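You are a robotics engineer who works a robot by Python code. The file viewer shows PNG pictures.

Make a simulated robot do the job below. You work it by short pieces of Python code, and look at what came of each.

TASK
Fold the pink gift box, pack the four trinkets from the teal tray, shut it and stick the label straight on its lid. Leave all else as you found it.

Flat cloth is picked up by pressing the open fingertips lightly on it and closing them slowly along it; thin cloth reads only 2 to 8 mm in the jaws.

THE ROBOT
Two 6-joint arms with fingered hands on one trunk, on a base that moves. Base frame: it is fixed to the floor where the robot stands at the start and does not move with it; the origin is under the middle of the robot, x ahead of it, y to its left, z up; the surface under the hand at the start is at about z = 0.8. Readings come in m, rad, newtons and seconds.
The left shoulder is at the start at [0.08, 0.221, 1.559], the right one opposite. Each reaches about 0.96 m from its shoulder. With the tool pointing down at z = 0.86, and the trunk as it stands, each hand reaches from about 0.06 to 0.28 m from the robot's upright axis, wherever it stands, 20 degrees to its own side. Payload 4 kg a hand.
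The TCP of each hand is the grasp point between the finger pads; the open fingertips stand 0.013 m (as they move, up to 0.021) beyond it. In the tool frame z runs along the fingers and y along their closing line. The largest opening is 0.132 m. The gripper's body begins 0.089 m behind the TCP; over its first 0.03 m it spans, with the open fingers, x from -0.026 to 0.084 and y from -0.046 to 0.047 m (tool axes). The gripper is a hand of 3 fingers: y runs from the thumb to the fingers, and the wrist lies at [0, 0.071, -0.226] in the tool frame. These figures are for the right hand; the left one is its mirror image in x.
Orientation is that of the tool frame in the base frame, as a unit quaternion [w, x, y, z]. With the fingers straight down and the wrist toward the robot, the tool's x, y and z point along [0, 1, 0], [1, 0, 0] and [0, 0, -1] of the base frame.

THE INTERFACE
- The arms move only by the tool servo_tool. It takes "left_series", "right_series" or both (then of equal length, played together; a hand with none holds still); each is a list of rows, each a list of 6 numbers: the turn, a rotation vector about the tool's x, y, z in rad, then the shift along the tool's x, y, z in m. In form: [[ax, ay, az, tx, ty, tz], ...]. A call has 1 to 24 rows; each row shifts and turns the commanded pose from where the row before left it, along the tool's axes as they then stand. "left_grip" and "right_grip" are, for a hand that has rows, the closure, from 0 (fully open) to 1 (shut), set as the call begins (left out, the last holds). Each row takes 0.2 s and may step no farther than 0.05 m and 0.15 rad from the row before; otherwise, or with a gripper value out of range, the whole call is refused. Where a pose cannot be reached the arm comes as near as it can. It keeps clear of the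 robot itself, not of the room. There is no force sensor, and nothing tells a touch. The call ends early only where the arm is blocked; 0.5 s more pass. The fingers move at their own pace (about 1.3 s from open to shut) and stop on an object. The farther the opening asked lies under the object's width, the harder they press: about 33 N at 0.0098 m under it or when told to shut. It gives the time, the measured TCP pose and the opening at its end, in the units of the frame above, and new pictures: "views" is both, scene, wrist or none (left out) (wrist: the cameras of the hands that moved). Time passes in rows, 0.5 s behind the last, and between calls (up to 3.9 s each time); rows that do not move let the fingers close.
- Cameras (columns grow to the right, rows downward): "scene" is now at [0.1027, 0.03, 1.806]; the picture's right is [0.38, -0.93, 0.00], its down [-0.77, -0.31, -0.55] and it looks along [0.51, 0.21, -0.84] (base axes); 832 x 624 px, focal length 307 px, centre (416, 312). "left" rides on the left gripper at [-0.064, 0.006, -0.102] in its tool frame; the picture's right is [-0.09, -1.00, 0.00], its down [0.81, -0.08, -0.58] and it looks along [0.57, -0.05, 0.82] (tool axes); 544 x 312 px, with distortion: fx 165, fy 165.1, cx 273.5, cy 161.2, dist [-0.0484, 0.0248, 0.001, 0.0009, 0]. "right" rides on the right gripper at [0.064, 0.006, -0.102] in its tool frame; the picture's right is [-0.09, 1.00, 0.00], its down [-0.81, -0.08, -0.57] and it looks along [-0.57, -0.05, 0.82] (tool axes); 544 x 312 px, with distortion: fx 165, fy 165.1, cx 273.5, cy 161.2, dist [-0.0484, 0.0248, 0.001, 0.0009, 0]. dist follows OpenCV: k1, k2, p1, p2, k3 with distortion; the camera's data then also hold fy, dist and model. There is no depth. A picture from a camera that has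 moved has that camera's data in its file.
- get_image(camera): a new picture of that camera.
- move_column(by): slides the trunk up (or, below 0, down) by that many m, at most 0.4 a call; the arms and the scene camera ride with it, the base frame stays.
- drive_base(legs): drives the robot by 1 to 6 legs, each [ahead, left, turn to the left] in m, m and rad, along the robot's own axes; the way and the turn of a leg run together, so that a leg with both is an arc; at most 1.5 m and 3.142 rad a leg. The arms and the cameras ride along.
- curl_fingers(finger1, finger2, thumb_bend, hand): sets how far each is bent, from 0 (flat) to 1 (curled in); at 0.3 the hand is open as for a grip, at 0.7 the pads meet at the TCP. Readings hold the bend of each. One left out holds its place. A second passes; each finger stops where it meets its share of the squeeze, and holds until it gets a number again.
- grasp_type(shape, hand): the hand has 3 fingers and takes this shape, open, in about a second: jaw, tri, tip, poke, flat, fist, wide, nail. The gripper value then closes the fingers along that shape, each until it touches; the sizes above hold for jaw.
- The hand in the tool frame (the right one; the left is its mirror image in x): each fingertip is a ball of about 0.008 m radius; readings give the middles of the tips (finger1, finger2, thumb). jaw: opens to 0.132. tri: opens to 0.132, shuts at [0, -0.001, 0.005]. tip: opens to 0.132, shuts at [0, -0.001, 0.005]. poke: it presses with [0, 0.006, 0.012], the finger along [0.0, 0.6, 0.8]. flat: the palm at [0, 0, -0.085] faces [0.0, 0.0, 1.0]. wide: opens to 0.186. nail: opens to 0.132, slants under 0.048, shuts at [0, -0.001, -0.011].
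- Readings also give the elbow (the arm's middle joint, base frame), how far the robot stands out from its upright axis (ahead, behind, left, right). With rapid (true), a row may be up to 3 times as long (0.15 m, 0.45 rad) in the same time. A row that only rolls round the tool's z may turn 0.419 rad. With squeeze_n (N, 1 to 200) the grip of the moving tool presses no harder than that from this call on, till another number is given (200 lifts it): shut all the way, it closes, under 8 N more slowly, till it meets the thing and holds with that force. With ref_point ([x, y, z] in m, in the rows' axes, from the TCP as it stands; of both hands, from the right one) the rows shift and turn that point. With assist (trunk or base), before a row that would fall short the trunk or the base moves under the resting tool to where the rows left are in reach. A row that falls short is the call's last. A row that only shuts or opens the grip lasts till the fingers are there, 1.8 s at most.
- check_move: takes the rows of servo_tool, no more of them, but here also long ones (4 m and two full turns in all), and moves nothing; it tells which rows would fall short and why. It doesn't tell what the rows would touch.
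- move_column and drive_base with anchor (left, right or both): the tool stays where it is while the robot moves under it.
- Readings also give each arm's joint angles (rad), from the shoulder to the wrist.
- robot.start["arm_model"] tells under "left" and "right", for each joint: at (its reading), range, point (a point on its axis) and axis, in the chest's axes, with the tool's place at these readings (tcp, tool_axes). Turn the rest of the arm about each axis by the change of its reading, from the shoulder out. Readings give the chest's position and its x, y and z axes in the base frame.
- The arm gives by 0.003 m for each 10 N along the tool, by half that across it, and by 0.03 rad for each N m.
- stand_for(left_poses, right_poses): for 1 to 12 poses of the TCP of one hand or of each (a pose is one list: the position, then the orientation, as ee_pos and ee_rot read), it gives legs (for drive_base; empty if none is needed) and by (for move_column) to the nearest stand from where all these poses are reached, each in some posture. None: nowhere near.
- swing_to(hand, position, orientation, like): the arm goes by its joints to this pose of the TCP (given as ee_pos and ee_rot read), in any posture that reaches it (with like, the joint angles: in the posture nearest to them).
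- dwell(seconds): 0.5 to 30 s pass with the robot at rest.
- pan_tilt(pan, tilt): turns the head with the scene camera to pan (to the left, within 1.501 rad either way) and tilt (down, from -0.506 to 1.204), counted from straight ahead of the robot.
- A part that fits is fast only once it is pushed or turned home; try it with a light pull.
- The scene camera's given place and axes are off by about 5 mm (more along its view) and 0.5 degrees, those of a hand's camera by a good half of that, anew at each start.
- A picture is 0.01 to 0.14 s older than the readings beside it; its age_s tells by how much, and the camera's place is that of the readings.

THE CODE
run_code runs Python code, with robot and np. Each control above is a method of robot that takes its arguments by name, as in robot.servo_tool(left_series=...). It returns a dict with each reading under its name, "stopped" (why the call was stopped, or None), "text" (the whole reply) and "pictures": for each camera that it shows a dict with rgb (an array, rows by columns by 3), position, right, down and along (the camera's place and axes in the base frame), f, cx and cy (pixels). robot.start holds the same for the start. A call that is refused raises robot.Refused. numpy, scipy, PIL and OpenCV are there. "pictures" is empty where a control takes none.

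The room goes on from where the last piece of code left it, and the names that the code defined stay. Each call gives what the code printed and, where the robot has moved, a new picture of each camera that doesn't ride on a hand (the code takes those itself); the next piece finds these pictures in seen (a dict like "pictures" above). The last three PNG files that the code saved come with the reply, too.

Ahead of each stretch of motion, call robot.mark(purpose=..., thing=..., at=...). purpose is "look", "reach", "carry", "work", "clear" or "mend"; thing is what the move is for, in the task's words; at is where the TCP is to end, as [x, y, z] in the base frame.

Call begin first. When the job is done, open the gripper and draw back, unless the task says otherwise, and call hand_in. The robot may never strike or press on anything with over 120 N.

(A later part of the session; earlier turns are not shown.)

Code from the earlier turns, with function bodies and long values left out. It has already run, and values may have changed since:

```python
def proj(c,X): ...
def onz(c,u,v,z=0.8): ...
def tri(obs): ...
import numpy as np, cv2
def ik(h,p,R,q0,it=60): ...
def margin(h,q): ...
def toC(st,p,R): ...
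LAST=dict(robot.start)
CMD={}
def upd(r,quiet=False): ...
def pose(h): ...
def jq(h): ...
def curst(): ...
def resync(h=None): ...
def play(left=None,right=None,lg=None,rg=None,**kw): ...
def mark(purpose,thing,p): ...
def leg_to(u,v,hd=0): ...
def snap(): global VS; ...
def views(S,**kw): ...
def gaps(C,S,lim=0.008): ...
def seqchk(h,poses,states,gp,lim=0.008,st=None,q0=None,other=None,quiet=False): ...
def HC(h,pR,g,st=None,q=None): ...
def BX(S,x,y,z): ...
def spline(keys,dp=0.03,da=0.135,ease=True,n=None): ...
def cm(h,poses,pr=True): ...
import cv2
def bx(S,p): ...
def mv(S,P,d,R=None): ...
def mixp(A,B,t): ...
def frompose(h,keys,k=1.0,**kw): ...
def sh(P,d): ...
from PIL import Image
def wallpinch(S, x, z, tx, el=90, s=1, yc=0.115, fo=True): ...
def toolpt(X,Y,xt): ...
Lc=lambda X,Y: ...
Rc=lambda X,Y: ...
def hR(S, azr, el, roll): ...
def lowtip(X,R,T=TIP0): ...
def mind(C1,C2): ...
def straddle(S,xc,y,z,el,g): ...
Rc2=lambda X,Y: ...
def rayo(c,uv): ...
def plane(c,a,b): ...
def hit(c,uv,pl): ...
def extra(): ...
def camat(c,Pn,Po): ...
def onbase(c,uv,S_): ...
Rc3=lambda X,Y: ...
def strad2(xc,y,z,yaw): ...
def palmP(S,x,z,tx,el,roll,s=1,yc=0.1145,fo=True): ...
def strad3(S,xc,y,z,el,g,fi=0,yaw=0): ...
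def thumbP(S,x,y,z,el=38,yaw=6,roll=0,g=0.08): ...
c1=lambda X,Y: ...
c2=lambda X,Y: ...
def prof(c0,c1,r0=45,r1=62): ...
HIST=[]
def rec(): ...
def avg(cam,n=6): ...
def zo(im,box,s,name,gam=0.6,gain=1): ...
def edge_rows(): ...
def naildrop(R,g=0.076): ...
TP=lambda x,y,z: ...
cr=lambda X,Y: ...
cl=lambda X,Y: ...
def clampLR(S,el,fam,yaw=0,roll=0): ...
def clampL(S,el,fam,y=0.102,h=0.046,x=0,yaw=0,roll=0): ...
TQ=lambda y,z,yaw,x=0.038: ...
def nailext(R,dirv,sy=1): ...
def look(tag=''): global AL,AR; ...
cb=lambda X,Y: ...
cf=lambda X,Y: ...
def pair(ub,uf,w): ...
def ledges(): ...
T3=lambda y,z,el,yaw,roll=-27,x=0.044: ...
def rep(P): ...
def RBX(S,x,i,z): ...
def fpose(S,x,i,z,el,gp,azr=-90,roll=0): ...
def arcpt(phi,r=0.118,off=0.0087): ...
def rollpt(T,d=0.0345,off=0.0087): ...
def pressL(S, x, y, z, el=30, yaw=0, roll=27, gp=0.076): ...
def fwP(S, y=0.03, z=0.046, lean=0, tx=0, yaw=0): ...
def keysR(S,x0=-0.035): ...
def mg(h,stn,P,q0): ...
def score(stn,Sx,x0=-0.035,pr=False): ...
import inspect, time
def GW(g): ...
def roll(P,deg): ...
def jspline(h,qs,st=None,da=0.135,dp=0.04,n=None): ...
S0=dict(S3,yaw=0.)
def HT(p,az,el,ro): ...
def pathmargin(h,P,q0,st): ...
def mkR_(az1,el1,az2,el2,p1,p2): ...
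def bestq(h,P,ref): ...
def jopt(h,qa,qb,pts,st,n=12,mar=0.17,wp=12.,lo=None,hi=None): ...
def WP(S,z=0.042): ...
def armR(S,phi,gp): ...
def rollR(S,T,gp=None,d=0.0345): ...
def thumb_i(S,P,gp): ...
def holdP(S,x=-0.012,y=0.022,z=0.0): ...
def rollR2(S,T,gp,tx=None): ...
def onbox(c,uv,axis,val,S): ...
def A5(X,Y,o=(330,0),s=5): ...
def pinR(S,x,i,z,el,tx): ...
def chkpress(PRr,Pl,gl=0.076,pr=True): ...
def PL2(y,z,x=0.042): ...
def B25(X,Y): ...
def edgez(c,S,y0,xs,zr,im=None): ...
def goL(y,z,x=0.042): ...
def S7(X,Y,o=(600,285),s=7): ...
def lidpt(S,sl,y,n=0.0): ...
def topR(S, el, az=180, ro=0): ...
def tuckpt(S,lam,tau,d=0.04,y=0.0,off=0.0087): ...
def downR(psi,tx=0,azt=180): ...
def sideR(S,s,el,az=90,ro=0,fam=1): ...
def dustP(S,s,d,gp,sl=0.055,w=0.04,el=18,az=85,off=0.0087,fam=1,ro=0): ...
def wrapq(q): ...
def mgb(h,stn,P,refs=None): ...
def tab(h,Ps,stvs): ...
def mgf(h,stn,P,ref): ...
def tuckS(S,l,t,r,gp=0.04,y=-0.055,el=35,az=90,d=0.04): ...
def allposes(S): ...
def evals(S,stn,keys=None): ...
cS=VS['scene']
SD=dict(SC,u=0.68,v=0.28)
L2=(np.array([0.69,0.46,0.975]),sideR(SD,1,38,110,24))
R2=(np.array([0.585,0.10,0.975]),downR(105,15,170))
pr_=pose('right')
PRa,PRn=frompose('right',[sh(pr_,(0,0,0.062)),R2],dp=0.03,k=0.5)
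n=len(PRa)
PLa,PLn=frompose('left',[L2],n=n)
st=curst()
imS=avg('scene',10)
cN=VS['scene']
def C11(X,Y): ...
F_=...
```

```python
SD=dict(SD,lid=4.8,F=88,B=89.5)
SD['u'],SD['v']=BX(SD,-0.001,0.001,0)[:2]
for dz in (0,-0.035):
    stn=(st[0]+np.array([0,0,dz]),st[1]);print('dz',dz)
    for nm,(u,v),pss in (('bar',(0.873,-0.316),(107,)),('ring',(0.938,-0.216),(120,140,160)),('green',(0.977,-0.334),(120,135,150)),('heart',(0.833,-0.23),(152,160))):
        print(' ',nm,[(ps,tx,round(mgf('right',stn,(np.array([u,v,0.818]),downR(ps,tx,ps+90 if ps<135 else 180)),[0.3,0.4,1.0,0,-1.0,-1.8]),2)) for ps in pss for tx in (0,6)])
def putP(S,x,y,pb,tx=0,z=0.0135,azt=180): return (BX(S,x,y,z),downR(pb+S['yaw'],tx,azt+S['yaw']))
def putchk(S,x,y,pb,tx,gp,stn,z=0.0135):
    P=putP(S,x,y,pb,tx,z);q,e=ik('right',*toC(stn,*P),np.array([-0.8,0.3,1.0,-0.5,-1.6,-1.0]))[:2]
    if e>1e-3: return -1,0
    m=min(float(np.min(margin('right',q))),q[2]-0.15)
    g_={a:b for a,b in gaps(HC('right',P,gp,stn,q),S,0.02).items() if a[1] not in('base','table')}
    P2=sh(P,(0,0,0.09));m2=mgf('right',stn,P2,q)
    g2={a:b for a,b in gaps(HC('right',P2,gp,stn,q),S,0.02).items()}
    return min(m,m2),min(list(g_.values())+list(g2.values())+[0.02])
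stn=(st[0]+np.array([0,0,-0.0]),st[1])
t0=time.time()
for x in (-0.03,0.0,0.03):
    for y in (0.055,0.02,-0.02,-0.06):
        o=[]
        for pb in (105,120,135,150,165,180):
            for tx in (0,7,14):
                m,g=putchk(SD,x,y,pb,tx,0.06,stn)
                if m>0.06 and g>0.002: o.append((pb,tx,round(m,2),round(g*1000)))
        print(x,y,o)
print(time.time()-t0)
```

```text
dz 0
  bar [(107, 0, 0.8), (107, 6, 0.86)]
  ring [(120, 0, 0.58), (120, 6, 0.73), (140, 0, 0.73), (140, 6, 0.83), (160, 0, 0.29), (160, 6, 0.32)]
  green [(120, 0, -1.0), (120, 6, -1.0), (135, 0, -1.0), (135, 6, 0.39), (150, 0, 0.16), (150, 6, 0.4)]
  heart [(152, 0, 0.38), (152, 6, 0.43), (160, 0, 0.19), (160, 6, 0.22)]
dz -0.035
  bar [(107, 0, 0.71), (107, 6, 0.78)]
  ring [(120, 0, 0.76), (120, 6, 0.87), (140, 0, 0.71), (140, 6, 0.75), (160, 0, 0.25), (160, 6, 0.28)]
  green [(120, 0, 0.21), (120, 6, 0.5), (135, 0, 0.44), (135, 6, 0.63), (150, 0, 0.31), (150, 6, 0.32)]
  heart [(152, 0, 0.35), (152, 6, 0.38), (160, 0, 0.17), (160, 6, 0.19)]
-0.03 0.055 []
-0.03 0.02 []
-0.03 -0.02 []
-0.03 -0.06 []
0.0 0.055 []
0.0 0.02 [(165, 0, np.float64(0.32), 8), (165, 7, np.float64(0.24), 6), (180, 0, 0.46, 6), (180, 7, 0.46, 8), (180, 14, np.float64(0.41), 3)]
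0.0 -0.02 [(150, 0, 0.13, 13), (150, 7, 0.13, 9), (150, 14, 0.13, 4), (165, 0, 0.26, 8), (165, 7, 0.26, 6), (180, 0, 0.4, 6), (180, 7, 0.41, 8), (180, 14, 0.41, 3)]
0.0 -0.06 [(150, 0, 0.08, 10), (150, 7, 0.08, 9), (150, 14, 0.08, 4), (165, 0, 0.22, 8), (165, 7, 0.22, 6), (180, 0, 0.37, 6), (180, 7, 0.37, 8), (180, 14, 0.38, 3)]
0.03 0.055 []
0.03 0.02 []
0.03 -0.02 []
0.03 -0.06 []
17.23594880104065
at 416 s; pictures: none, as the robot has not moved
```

```python
cR0=VS['right']
stn=(st[0]+np.array([0,0,-0.037]),st[1])
for y in (0.056,-0.016,-0.072): print(y,putchk(SD,0,y,180,3,0.062,stn))
Pb=(np.array([0.868,-0.316,0.885]),downR(107,0))
mark('reach','trinkets',Pb[0])
upd(robot.move_column(by=-0.037));resync();st=curst();print(st[0])
PRa,PRn=frompose('right',[Pb],dp=0.042)
if cm('right',PRa):
    play(right=PRa,rg=GW(0.07),squeeze_n=9); extra()
snap()
zo(avg('right',6),(0,0,544,312),2.5,'a.png',0.9,1.0)
```

```text
0.056 (np.float64(0.4020123779799437), np.float64(0.008246056115719616))
-0.016 (0.3341831454286468, np.float64(0.008246056115719623))
-0.072 (0.2864120314668146, np.float64(0.008246056115719623))
[0.255  0.0567 1.4049]
   CM: every row is in reach
left p [0.6897 0.4593 0.9366] err mm [ 0.8 -0.7 -0.7] deg [-0.   0.1 -0.2] gap 0.0392 q [ 0.91  0.29  1.4   1.32 -1.9   2.44]
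right p [ 0.8662 -0.3198  0.8837] err mm [-1.8 -3.8 -1.3] deg [ 0.1  0.  -0.5] gap 0.0685 q [ 0.16  0.39  1.41 -0.62 -1.46 -2.07]
['t: 420.7'] None
at 421 s; pictures: scene, a.png
```

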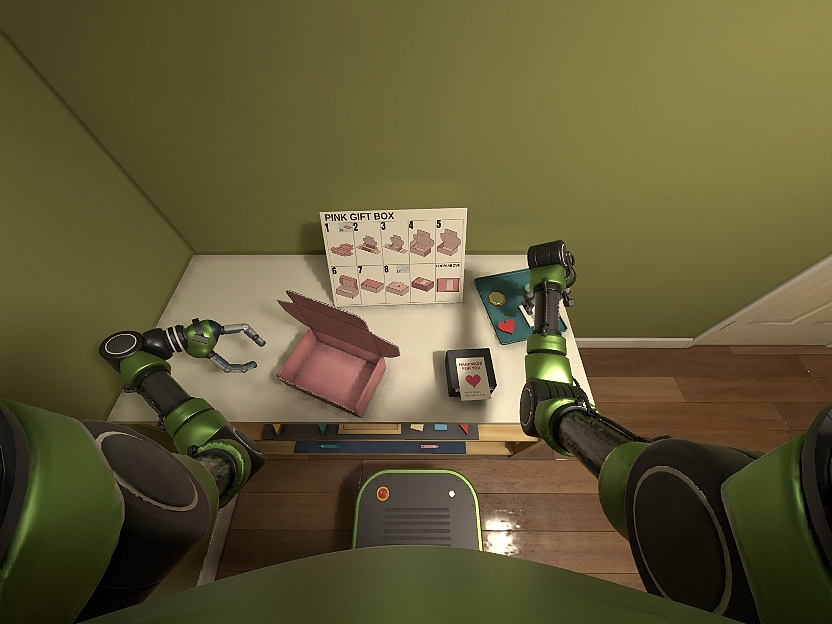

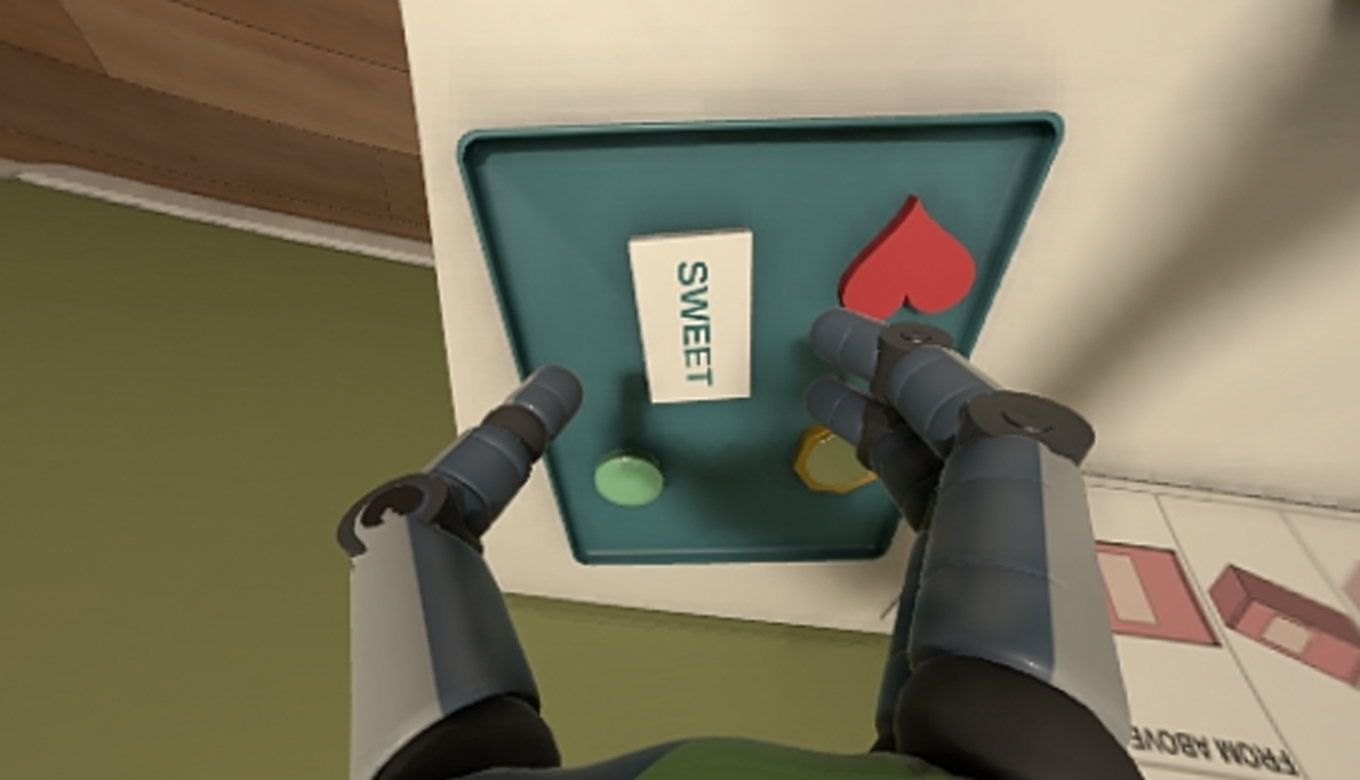

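```python
cR1=VS['right']
def A25(X,Y): return ((X+.5)/2.5-.5,(Y+.5)/2.5-.5)
def A9(X,Y): return (255+(X+.5)/9-.5,150+(Y+.5)/9-.5)
for k,(a,b,c3) in {'b3':((360,280),(629,241),(838,665)),'b4':((533,257),(751,232),(683,710)),'b1':((578,405),(750,397),(557,483)),'b2':((421,428),(652,403),(706,441)),'green':((402,508),(629,480),(689,283))}.items():
    X,e=tri([(cR0,*A9(*a)),(cR1,*A25(*b))]);X2,e2=tri([(cN,*C11(*c3)),(cR1,*A25(*b))]);print(k,np.round(X,4),np.round(e,4),np.round(X2,4),np.round(e2,4))
for k,(b,c3) in {'htip':((917,198),(492,775)),'notch':((906,296),(413,665))}.items():
    X2,e2=tri([(cN,*C11(*c3)),(cR1,*A25(*b))]);print(k,np.round(X2,4),np.round(e2,4))
X,e=tri([(cR0,*A9(135,215)),(cR1,*A25(465,140))]);print('rim corner',X,e)
for z in (0.815,0.82):
    print(z,[np.round(onz(cR1,*A25(*p),z)[:2],4).tolist() for p in ((629,241),(751,232),(750,397),(652,403))])
zo(avg('right',10),(220,40,430,215),6,'a.png',0.8,1.0)
```

```text
b3 [ 0.8475 -0.3502  0.8087] [0.0002 0.0002] [ 0.8434 -0.3499  0.8205] [0.0013 0.0013]
b4 [ 0.8342 -0.3021  0.8093] [0.0004 0.0004] [ 0.8319 -0.3036  0.8152] [0.0014 0.0014]
b1 [ 0.9112 -0.2806  0.811 ] [0.0008 0.0008] [ 0.9088 -0.2813  0.8157] [0.0004 0.0004]
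b2 [ 0.9227 -0.3293  0.814 ] [0.0008 0.0008] [ 0.9216 -0.3288  0.8176] [0.0012 0.0012]
green [ 0.9797 -0.334   0.8138] [0.0004 0.0004] [ 0.9808 -0.3347  0.8162] [0.0027 0.0027]
htip [ 0.8088 -0.2445  0.8158] [0.0005 0.0005]
notch [ 0.8462 -0.2281  0.8134] [0.0009 0.0009]
rim corner [ 0.8233 -0.4146  0.8051] [0.0006665605914909686, 0.0006665605914911004]
0.815 [[0.8459, -0.3495], [0.8332, -0.3028], [0.9088, -0.2811], [0.9219, -0.3286]]
0.82 [[0.8446, -0.3491], [0.8323, -0.3038], [0.9057, -0.2827], [0.9184, -0.3288]]
at 421 s; pictures: a.png
```

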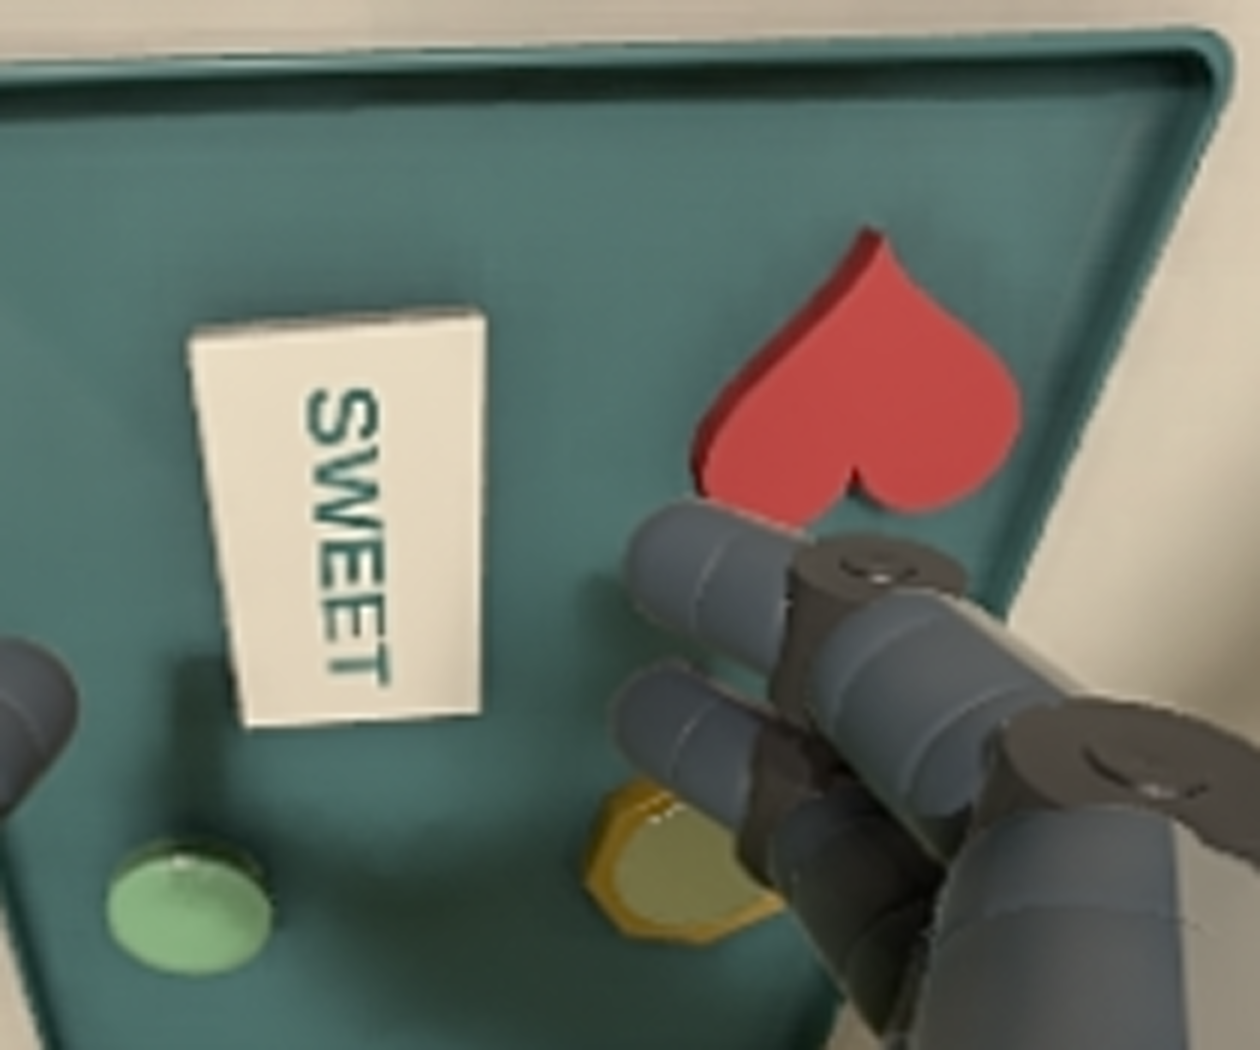

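```python
def goto(h,keys,k=1.0,dp=0.03,da=0.135,n=None,slow=0):
    Pa,Pn=frompose(h,keys,k=k,dp=dp,da=da,n=n)
    return Pa,Pn
def hand_floor(): 
    p,R=pose('right');return np.round([ (p+R@np.array(t))[2] for t in LAST['right_fingertips']],4)
Pg=(np.array([0.8775,-0.3155,0.8175]),downR(105.7,0))
PRa,PRn=frompose('right',[sh(Pg,(0,0,0.02)),sh(Pg,(0,0,0.004))],dp=0.022,k=0.7)
PRa.append(sh(PRa[-1],(0,0,-0.004)))
mark('reach','trinkets',Pg[0])
play(right=PRa,rg=GW(0.066)); extra(); print(hand_floor(),pose('right')[0]-Pg[0])
snap()
zo(avg('right',4),(100,0,450,260),3.5,'a.png',0.8,1.0)
```

```text
left p [0.6894 0.4593 0.9366] err mm [ 0.5 -0.7 -0.7] deg [ 0.  -0.1 -0.1] gap 0.0392 q [ 0.91  0.29  1.4   1.32 -1.9   2.44]
right p [ 0.8789 -0.3158  0.8194] err mm [ 0.2 -3.   1. ] deg [0.1 0.3 0.2] gap 0.0655 q [ 0.15  0.43  1.15 -0.65 -1.31 -1.92]
['t: 422.1'] None
[0.8141 0.8142 0.8152] [ 0.0014 -0.0003  0.0019]
at 422 s; pictures: scene, a.png
```

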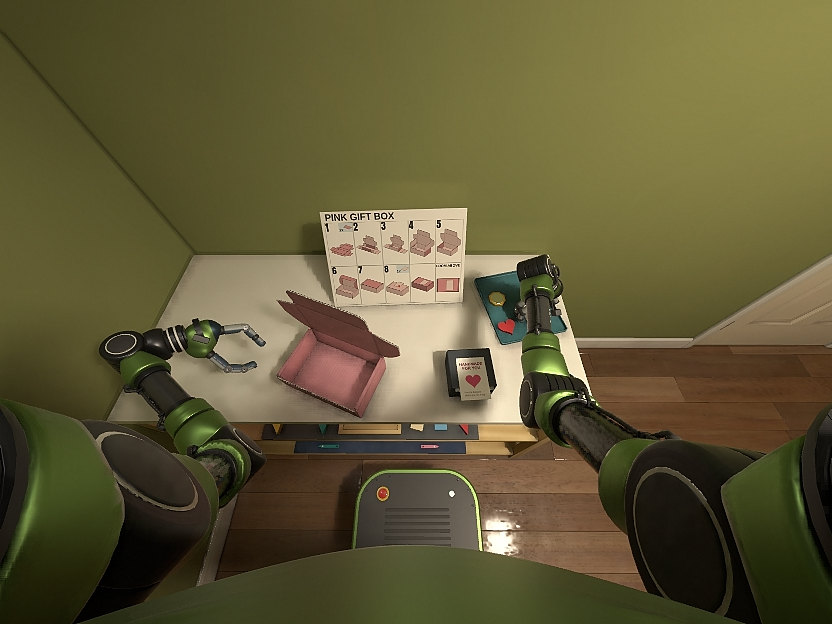

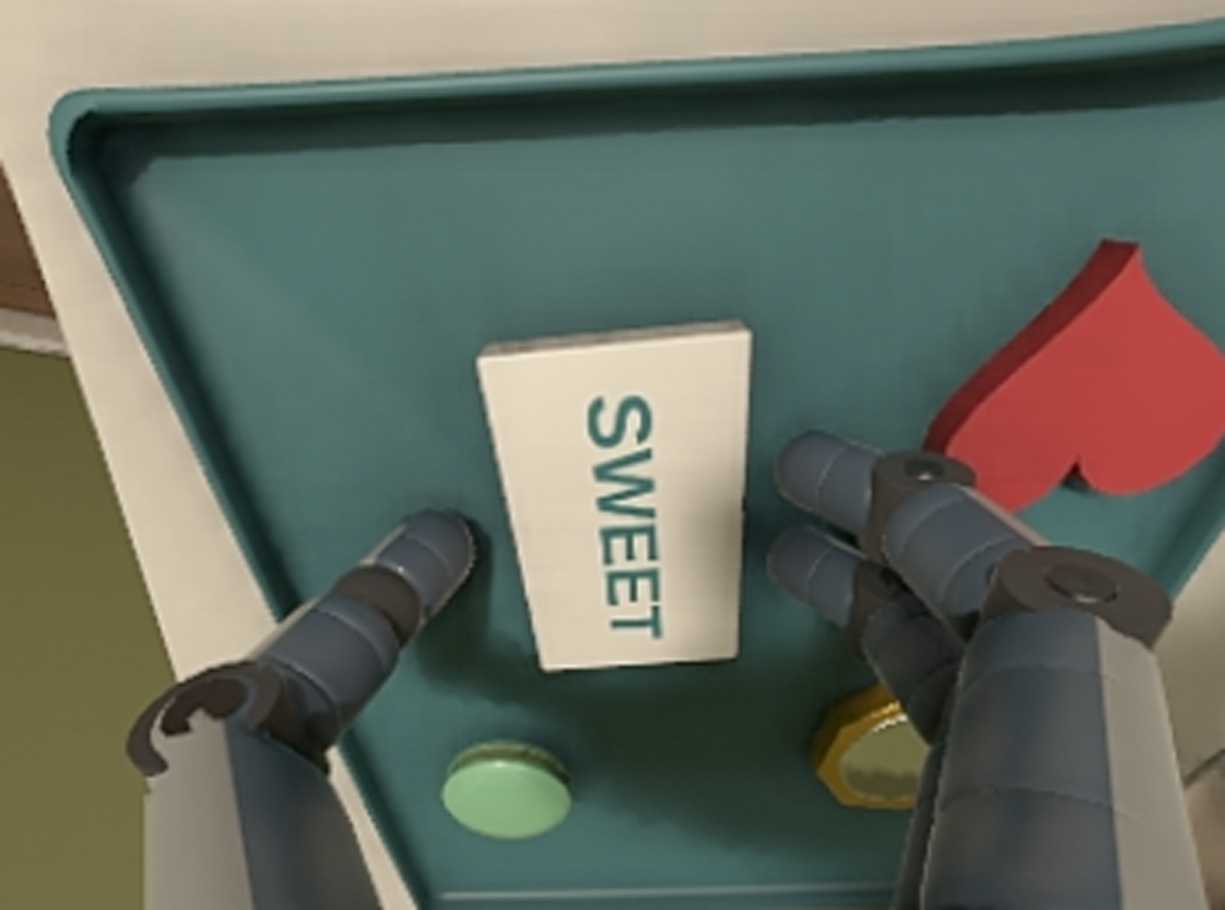

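```python
cR2=VS['right']
def A35(X,Y): return (100+(X+.5)/3.5-.5,(Y+.5)/3.5-.5)
def A6(X,Y): return (220+(X+.5)/6-.5,40+(Y+.5)/6-.5)
for k,(a,b) in {'b3':((189,342),(478,357)),'b4':((486,318),(750,331)),'b1':((481,713),(737,657)),'b2':((245,728),(542,670)),'htipTop':((884,234),(1137,245)),'htipBot':((866,227),(1102,241)),'notch':((856,468),(1078,460)),'green':((190,915),(507,798))}.items():
    X,e=tri([(cR1,*A6(*a)),(cR2,*A35(*b))]);print(k,np.round(X,4),np.round(e,4))
def carry(S,Pg,Pput,gp,pr=True):
    Pup=sh(Pg,(0,0,0.045))
    Pin=(Pput[0]+np.array([0,0,0.088]),Pput[1])
    v1=(np.array([0.735,-0.15,0.935]),mixp(Pg,Pput,0.4)[1])
    v2=(np.array([0.615,0.04,0.935]),mixp(Pg,Pput,0.85)[1])
    v3=(BX(S,-0.014,min(-0.10,bx(S,Pput[0])[1]-0.06),0.118),Pput[1])
    return [Pup,v1,v2,v3,mv(S,Pin,(-0.004,-0.005,0))]
Pput=putP(SD,0.0,0.054,180,3)
K=carry(SD,Pg,Pput,0.05)
P=spline([Pg]+K,dp=0.045,da=0.14);print(len(P))
seqchk('right',P,[SD]*len(P),[0.05]*len(P),0.02);cm('right',P)
```

```text
b3 [ 0.8494 -0.3508  0.8026] [0.0002 0.0002]
b4 [ 0.8323 -0.3029  0.8175] [0.0004 0.0004]
b1 [ 0.9099 -0.28    0.8127] [0.0004 0.0004]
b2 [ 0.9246 -0.3284  0.8113] [0.0002 0.0002]
htipTop [ 0.8079 -0.2446  0.8157] [0.0003 0.0003]
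htipBot [ 0.8078 -0.2426  0.8053] [0.0003 0.0003]
notch [ 0.8434 -0.2309  0.8169] [0.0005 0.0005]
green [ 0.9813 -0.3331  0.813 ] [0.0004 0.0004]
20
right 20 rows; ikerr 0.0000 margin [0.78 1.02 0.37 2.09 0.19 0.81] max step 0.22 other (9,) q end [-1.08  0.65  1.02 -0.75 -1.58 -1.71]
    ('th0', 'dR') rows 13-14 min 1.7 mm at 13
    ('th1', 'dR') rows 13-14 min 3.2 mm at 13
    ('th2', 'dR') rows 13-13 min 11.6 mm at 13
    ('th0', 'lid') rows 18-19 min 14.6 mm at 19
    ('th1', 'lid') rows 19-19 min 16.1 mm at 19
   CM: every row is in reach
at 422 s; pictures: scene
```

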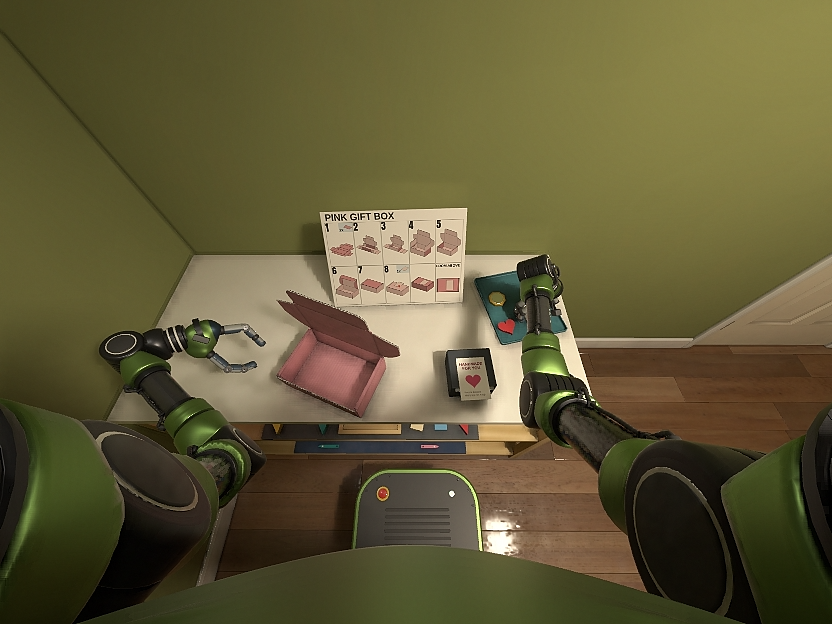

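```python
def carry(S,Pg,Pput):
    Pup=sh(Pg,(0,0,0.04))
    Pin=(Pput[0]+np.array([0,0,0.086]),Pput[1])
    v1=(np.array([0.725,-0.16,0.935]),mixp(Pg,Pput,0.4)[1])
    v2=(BX(S,-0.012,-0.235,0.13),mixp(Pg,Pput,0.9)[1])
    v3=(BX(S,-0.016,min(-0.11,bx(S,Pput[0])[1]-0.06),0.118),Pput[1])
    return [Pup,v1,v2,v3,mv(S,Pin,(-0.004,-0.003,0))]
K=carry(SD,Pg,Pput)
P=spline([Pg]+K,dp=0.045,da=0.14);print(len(P))
seqchk('right',P,[SD]*len(P),[0.05]*len(P),0.02)
c_=mv(S0,CMD['right'],(0.0003,0.0008,-0.0022))
mark('reach','trinkets',c_[0])
play(right=[c_]); print(hand_floor())
play(right=[c_],rg=1.0,squeeze_n=9); extra(); print(hand_floor(),LAST['right_fingertips'])
snap()
zo(avg('right',4),(100,0,450,260),3.5,'a.png',0.8,1.0)
```

```text
20
right 20 rows; ikerr 0.0000 margin [0.79 0.96 0.32 2.07 0.13 0.8 ] max step 0.23 other (9,) q end [-1.08  0.66  1.   -0.75 -1.57 -1.7 ]
    ('th0', 'lid') rows 18-19 min 14.8 mm at 19
    ('th1', 'lid') rows 18-19 min 16.3 mm at 19
left p [0.6893 0.4595 0.9365] err mm [ 0.3 -0.5 -0.8] deg [ 0.  -0.1 -0.1] gap 0.0392 q [ 0.91  0.29  1.4   1.32 -1.9   2.43]
right p [ 0.8791 -0.3154  0.8189] err mm [ 0.1 -3.4  2.7] deg [0.3 0.2 0.2] gap 0.0651 q [ 0.15  0.43  1.15 -0.64 -1.31 -1.92]
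[0.8138 0.8139 0.8145]
left p [0.6895 0.4598 0.9365] err mm [ 0.6 -0.3 -0.8] deg [-0.  -0.  -0.1] gap 0.0392 q [ 0.91  0.29  1.4   1.32 -1.9   2.44]
right p [ 0.8804 -0.3152  0.8184] err mm [ 1.4 -3.2  2.2] deg [0.1 0.  0.1] gap 0.0536 q [ 0.15  0.43  1.15 -0.65 -1.31 -1.92]
['t: 423.7'] None
[0.8132 0.8136 0.8145] [[0.0122, 0.0363, 0.0053], [-0.0122, 0.0345, 0.0049], [0.0002, -0.0346, 0.0038]]
at 424 s; pictures: scene, a.png
```

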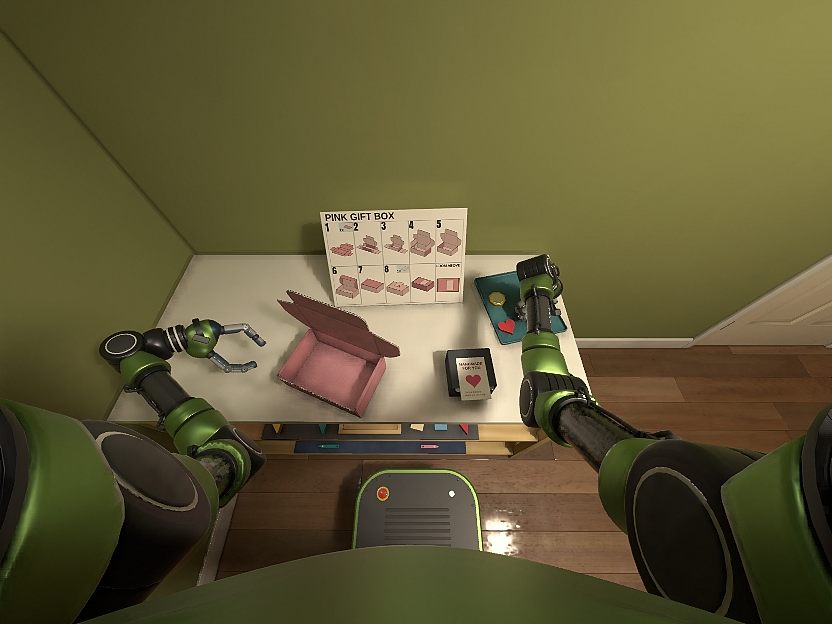

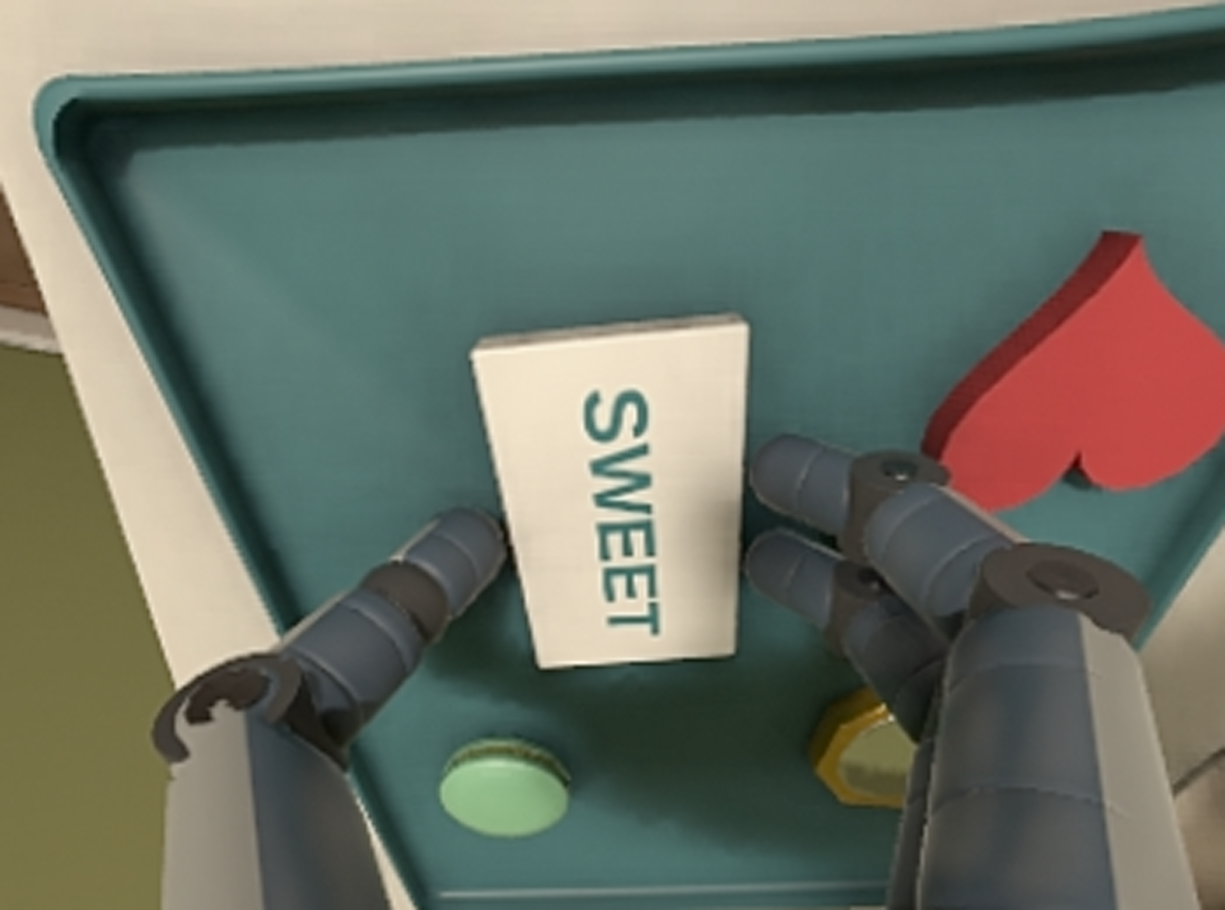

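```python
c_=sh(CMD['right'],(0,0,0.0022))
play(right=[c_,c_],rg=1.0,squeeze_n=12); print(hand_floor(),LAST['right_fingertips'])
if 0.044<LAST['right_finger_gap']<0.0515:
    Pg=pose('right')
    Pput=putP(SD,0.0,0.054,180,2)
    K=carry(SD,Pg,Pput)
    PRa,PRn=frompose('right',K,dp=0.045,da=0.14,k=0)
    PRa=[sh(c_,(0,0,0.008))]+PRa
    if cm('right',PRa):
        mark('carry','trinkets',Pput[0])
        play(right=PRa); extra()
views(SD)
```

```text
left p [0.6897 0.4595 0.9366] err mm [ 0.8 -0.5 -0.7] deg [ 0.  -0.1 -0.1] gap 0.0392 q [ 0.91  0.29  1.4   1.32 -1.9   2.44]
right p [ 0.8799 -0.315   0.8184] err mm [ 0.8 -3.  -0. ] deg [ 0.1 -0.1  0.2] gap 0.0472 q [ 0.15  0.43  1.16 -0.65 -1.31 -1.91]
[0.8125 0.8131 0.8152] [[0.0124, 0.032, 0.0059], [-0.0124, 0.0321, 0.0054], [-0.0012, -0.0302, 0.0031]]
   CM: every row is in reach
left p [0.6897 0.4594 0.9365] err mm [ 0.8 -0.6 -0.8] deg [ 0.  -0.1 -0.1] gap 0.0392 q [ 0.91  0.28  1.4   1.32 -1.9   2.44]
right p [0.6955 0.3244 0.9055] err mm [-0.5 -5.3  3. ] deg [-0.2  0.1  0.1] gap 0.0469 q [-1.07  0.63  1.06 -0.73 -1.59 -1.73]
['t: 429.4'] None
at 429 s; pictures: scene, a.png, b.png
```

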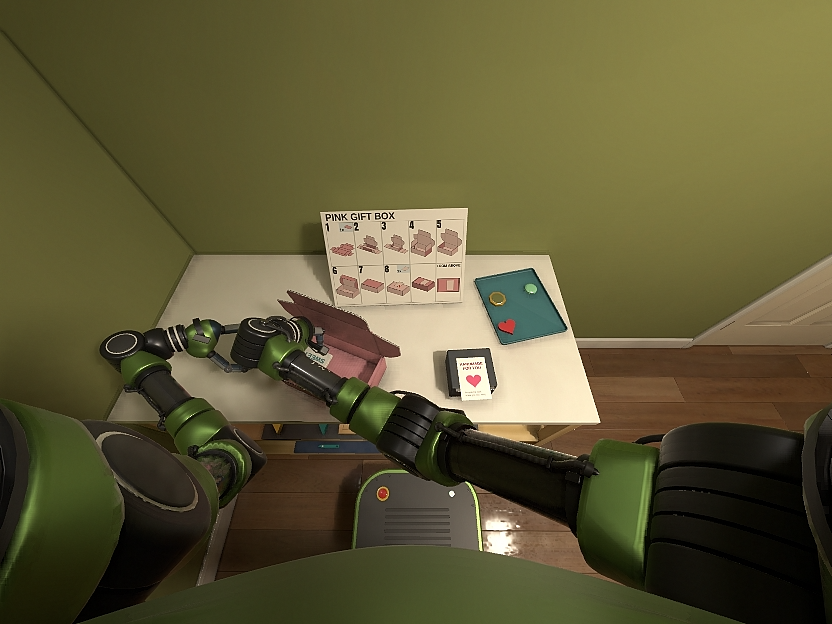

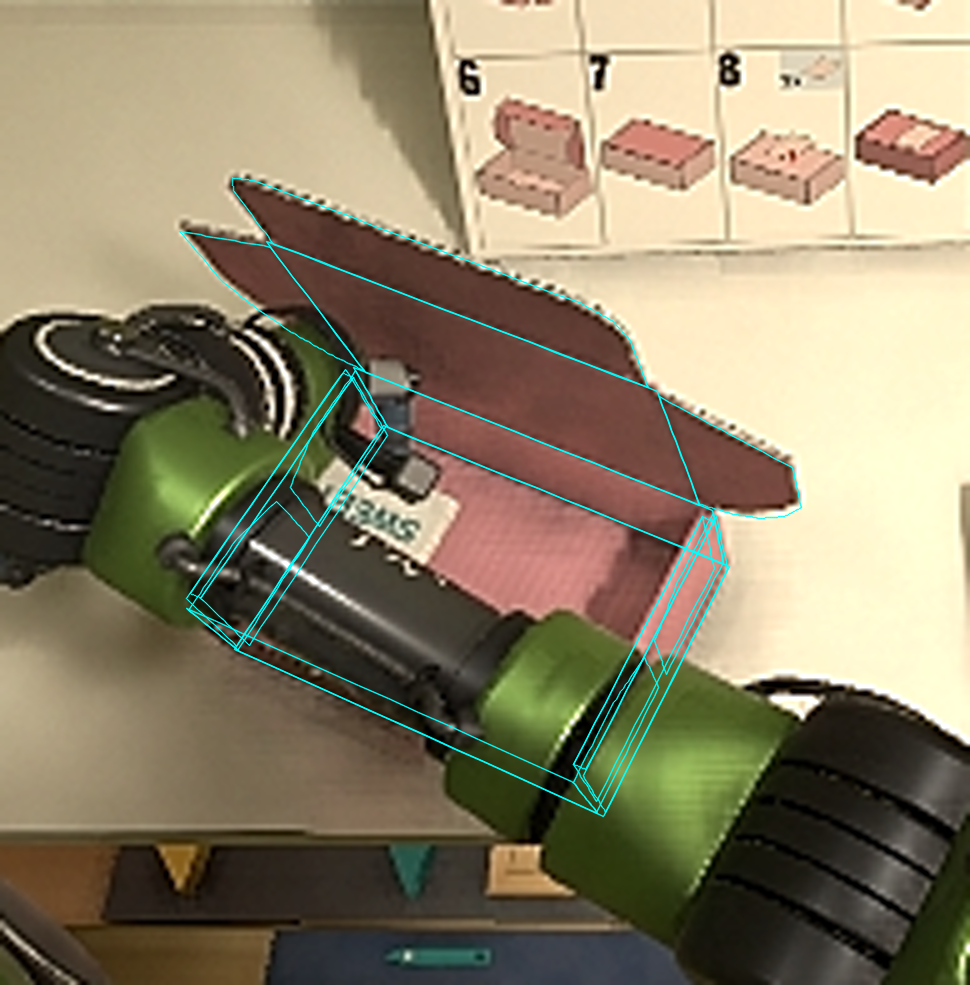

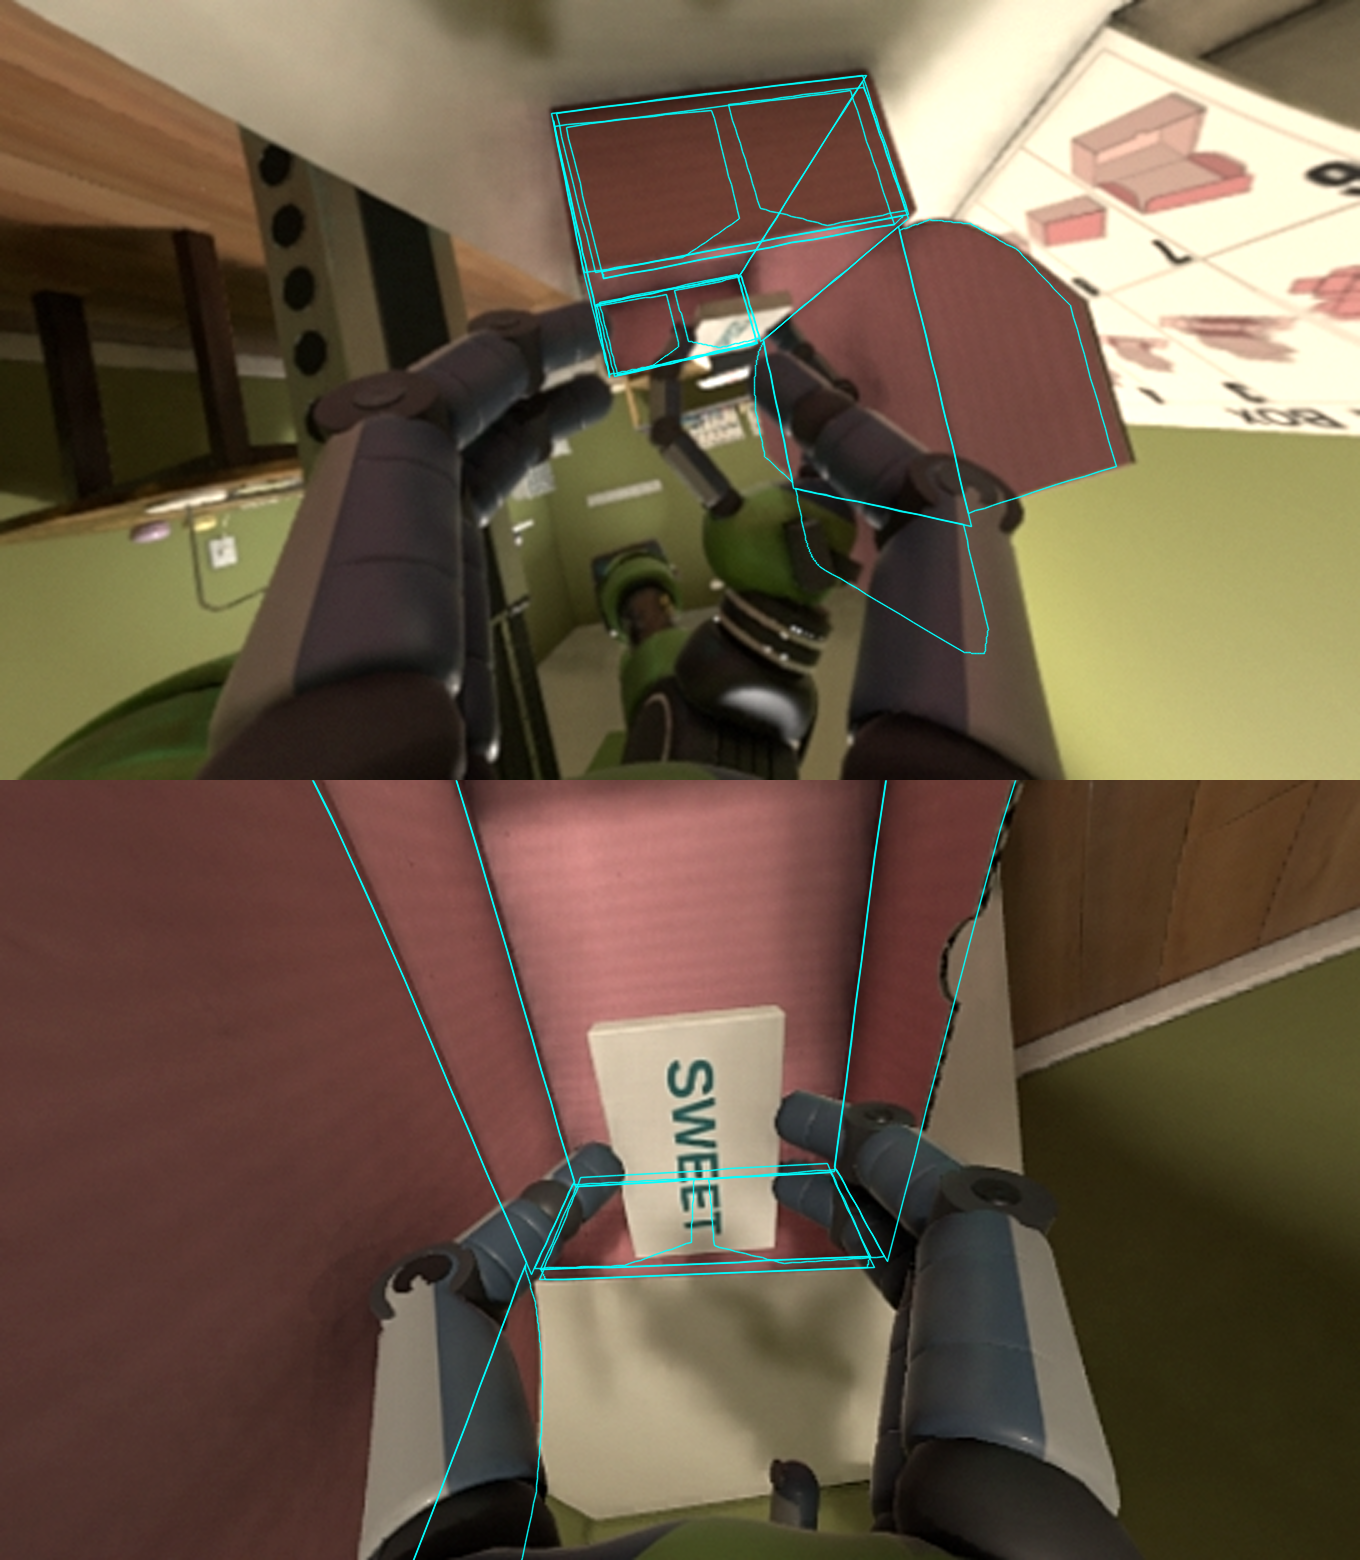

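```python
def topview(c,u0,u1,v0,v1,z,res=0.00025,name='c.png',marks=()):
    us=np.arange(u1,u0,-res);vs=np.arange(v1,v0,-res);U,V=np.meshgrid(us,vs,indexing='ij')
    Q=proj(c,np.stack([U,V,np.full_like(U,z)],-1).reshape(-1,3)).reshape(*U.shape,2).astype(np.float32)
    im=cv2.remap(c['rgb'],Q[...,0],Q[...,1],cv2.INTER_CUBIC);im=(255*(im/255.)**0.75).astype(np.uint8).copy()
    for u in np.arange(np.ceil(u0/0.02)*0.02,u1,0.02):
        r=int((u1-u)/res);im[r,::4]=(255,255,0);cv2.putText(im,'%.2f'%u,(2,r-2),0,0.45,(255,255,0),1)
    for v in np.arange(np.ceil(v0/0.02)*0.02,v1,0.02):
        k=int((v1-v)/res)
        if k<im.shape[1]: im[::4,k]=(255,255,0);cv2.putText(im,'%.2f'%v,(k+2,12),0,0.45,(255,255,0),1)
    for (u,v,r) in marks: cv2.circle(im,(int((v1-v)/res),int((u1-u)/res)),int(r/res),(0,255,255),1,cv2.LINE_AA)
    Image.fromarray(im).save(name)
topview(cR1,0.77,1.03,-0.38,-0.14,0.815,name='a.png')
topview(VS['scene'],0.77,1.03,-0.38,-0.14,0.817,name='b.png')
Pput=putP(SD,0.002,0.0555,180,2,z=0.0145)
PRa,PRn=frompose('right',[sh(Pput,(0,0,0.03)),sh(Pput,(0,0,0.006))],dp=0.028,k=0.6)
PRa+=[sh(PRa[-1],(0,0,-0.006))]
seqchk('right',PRn,[SD]*len(PRn),[0.06]*len(PRn),0.012)
mark('carry','trinkets',Pput[0])
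play(right=PRa); extra(); print(bx(SD,pose('right')[0]))
snap();zo(avg('right',4),(100,0,450,260),3,'c.png',0.7,1.2)
```

```text
right 4 rows; ikerr 0.0000 margin [0.8  1.42 0.59 2.11 0.47 1.31] max step 0.14 other (9,) q end [-1.06  0.74  0.62 -0.75 -1.34 -1.51]
    ('th0', 'lid') rows 0-2 min 9.4 mm at 1
    ('th1', 'lid') rows 0-1 min 10.9 mm at 1
    ('f12', 'base') rows 3-3 min 6.2 mm at 3
    ('f12', 'table') rows 3-3 min 8.2 mm at 3
    ('f22', 'base') rows 3-3 min 6.2 mm at 3
    ('f22', 'table') rows 3-3 min 8.2 mm at 3
    ('th0', 'B') rows 3-3 min 11.8 mm at 3
    ('th2', 'base') rows 3-3 min 8.8 mm at 3
    ('th2', 'table') rows 3-3 min 10.8 mm at 3
left p [0.6894 0.4591 0.9366] err mm [ 0.4 -0.9 -0.7] deg [ 0.  -0.1 -0.1] gap 0.0392 q [ 0.91  0.28  1.4   1.32 -1.9   2.44]
right p [0.7022 0.3302 0.8183] err mm [-1.3 -4.5  2.6] deg [0.2 0.3 0.2] gap 0.0469 q [-1.06  0.74  0.62 -0.75 -1.34 -1.51]
['t: 431.0'] None
[0.0015 0.0539 0.0153]
at 431 s; pictures: scene, a.png, b.png, c.png
```

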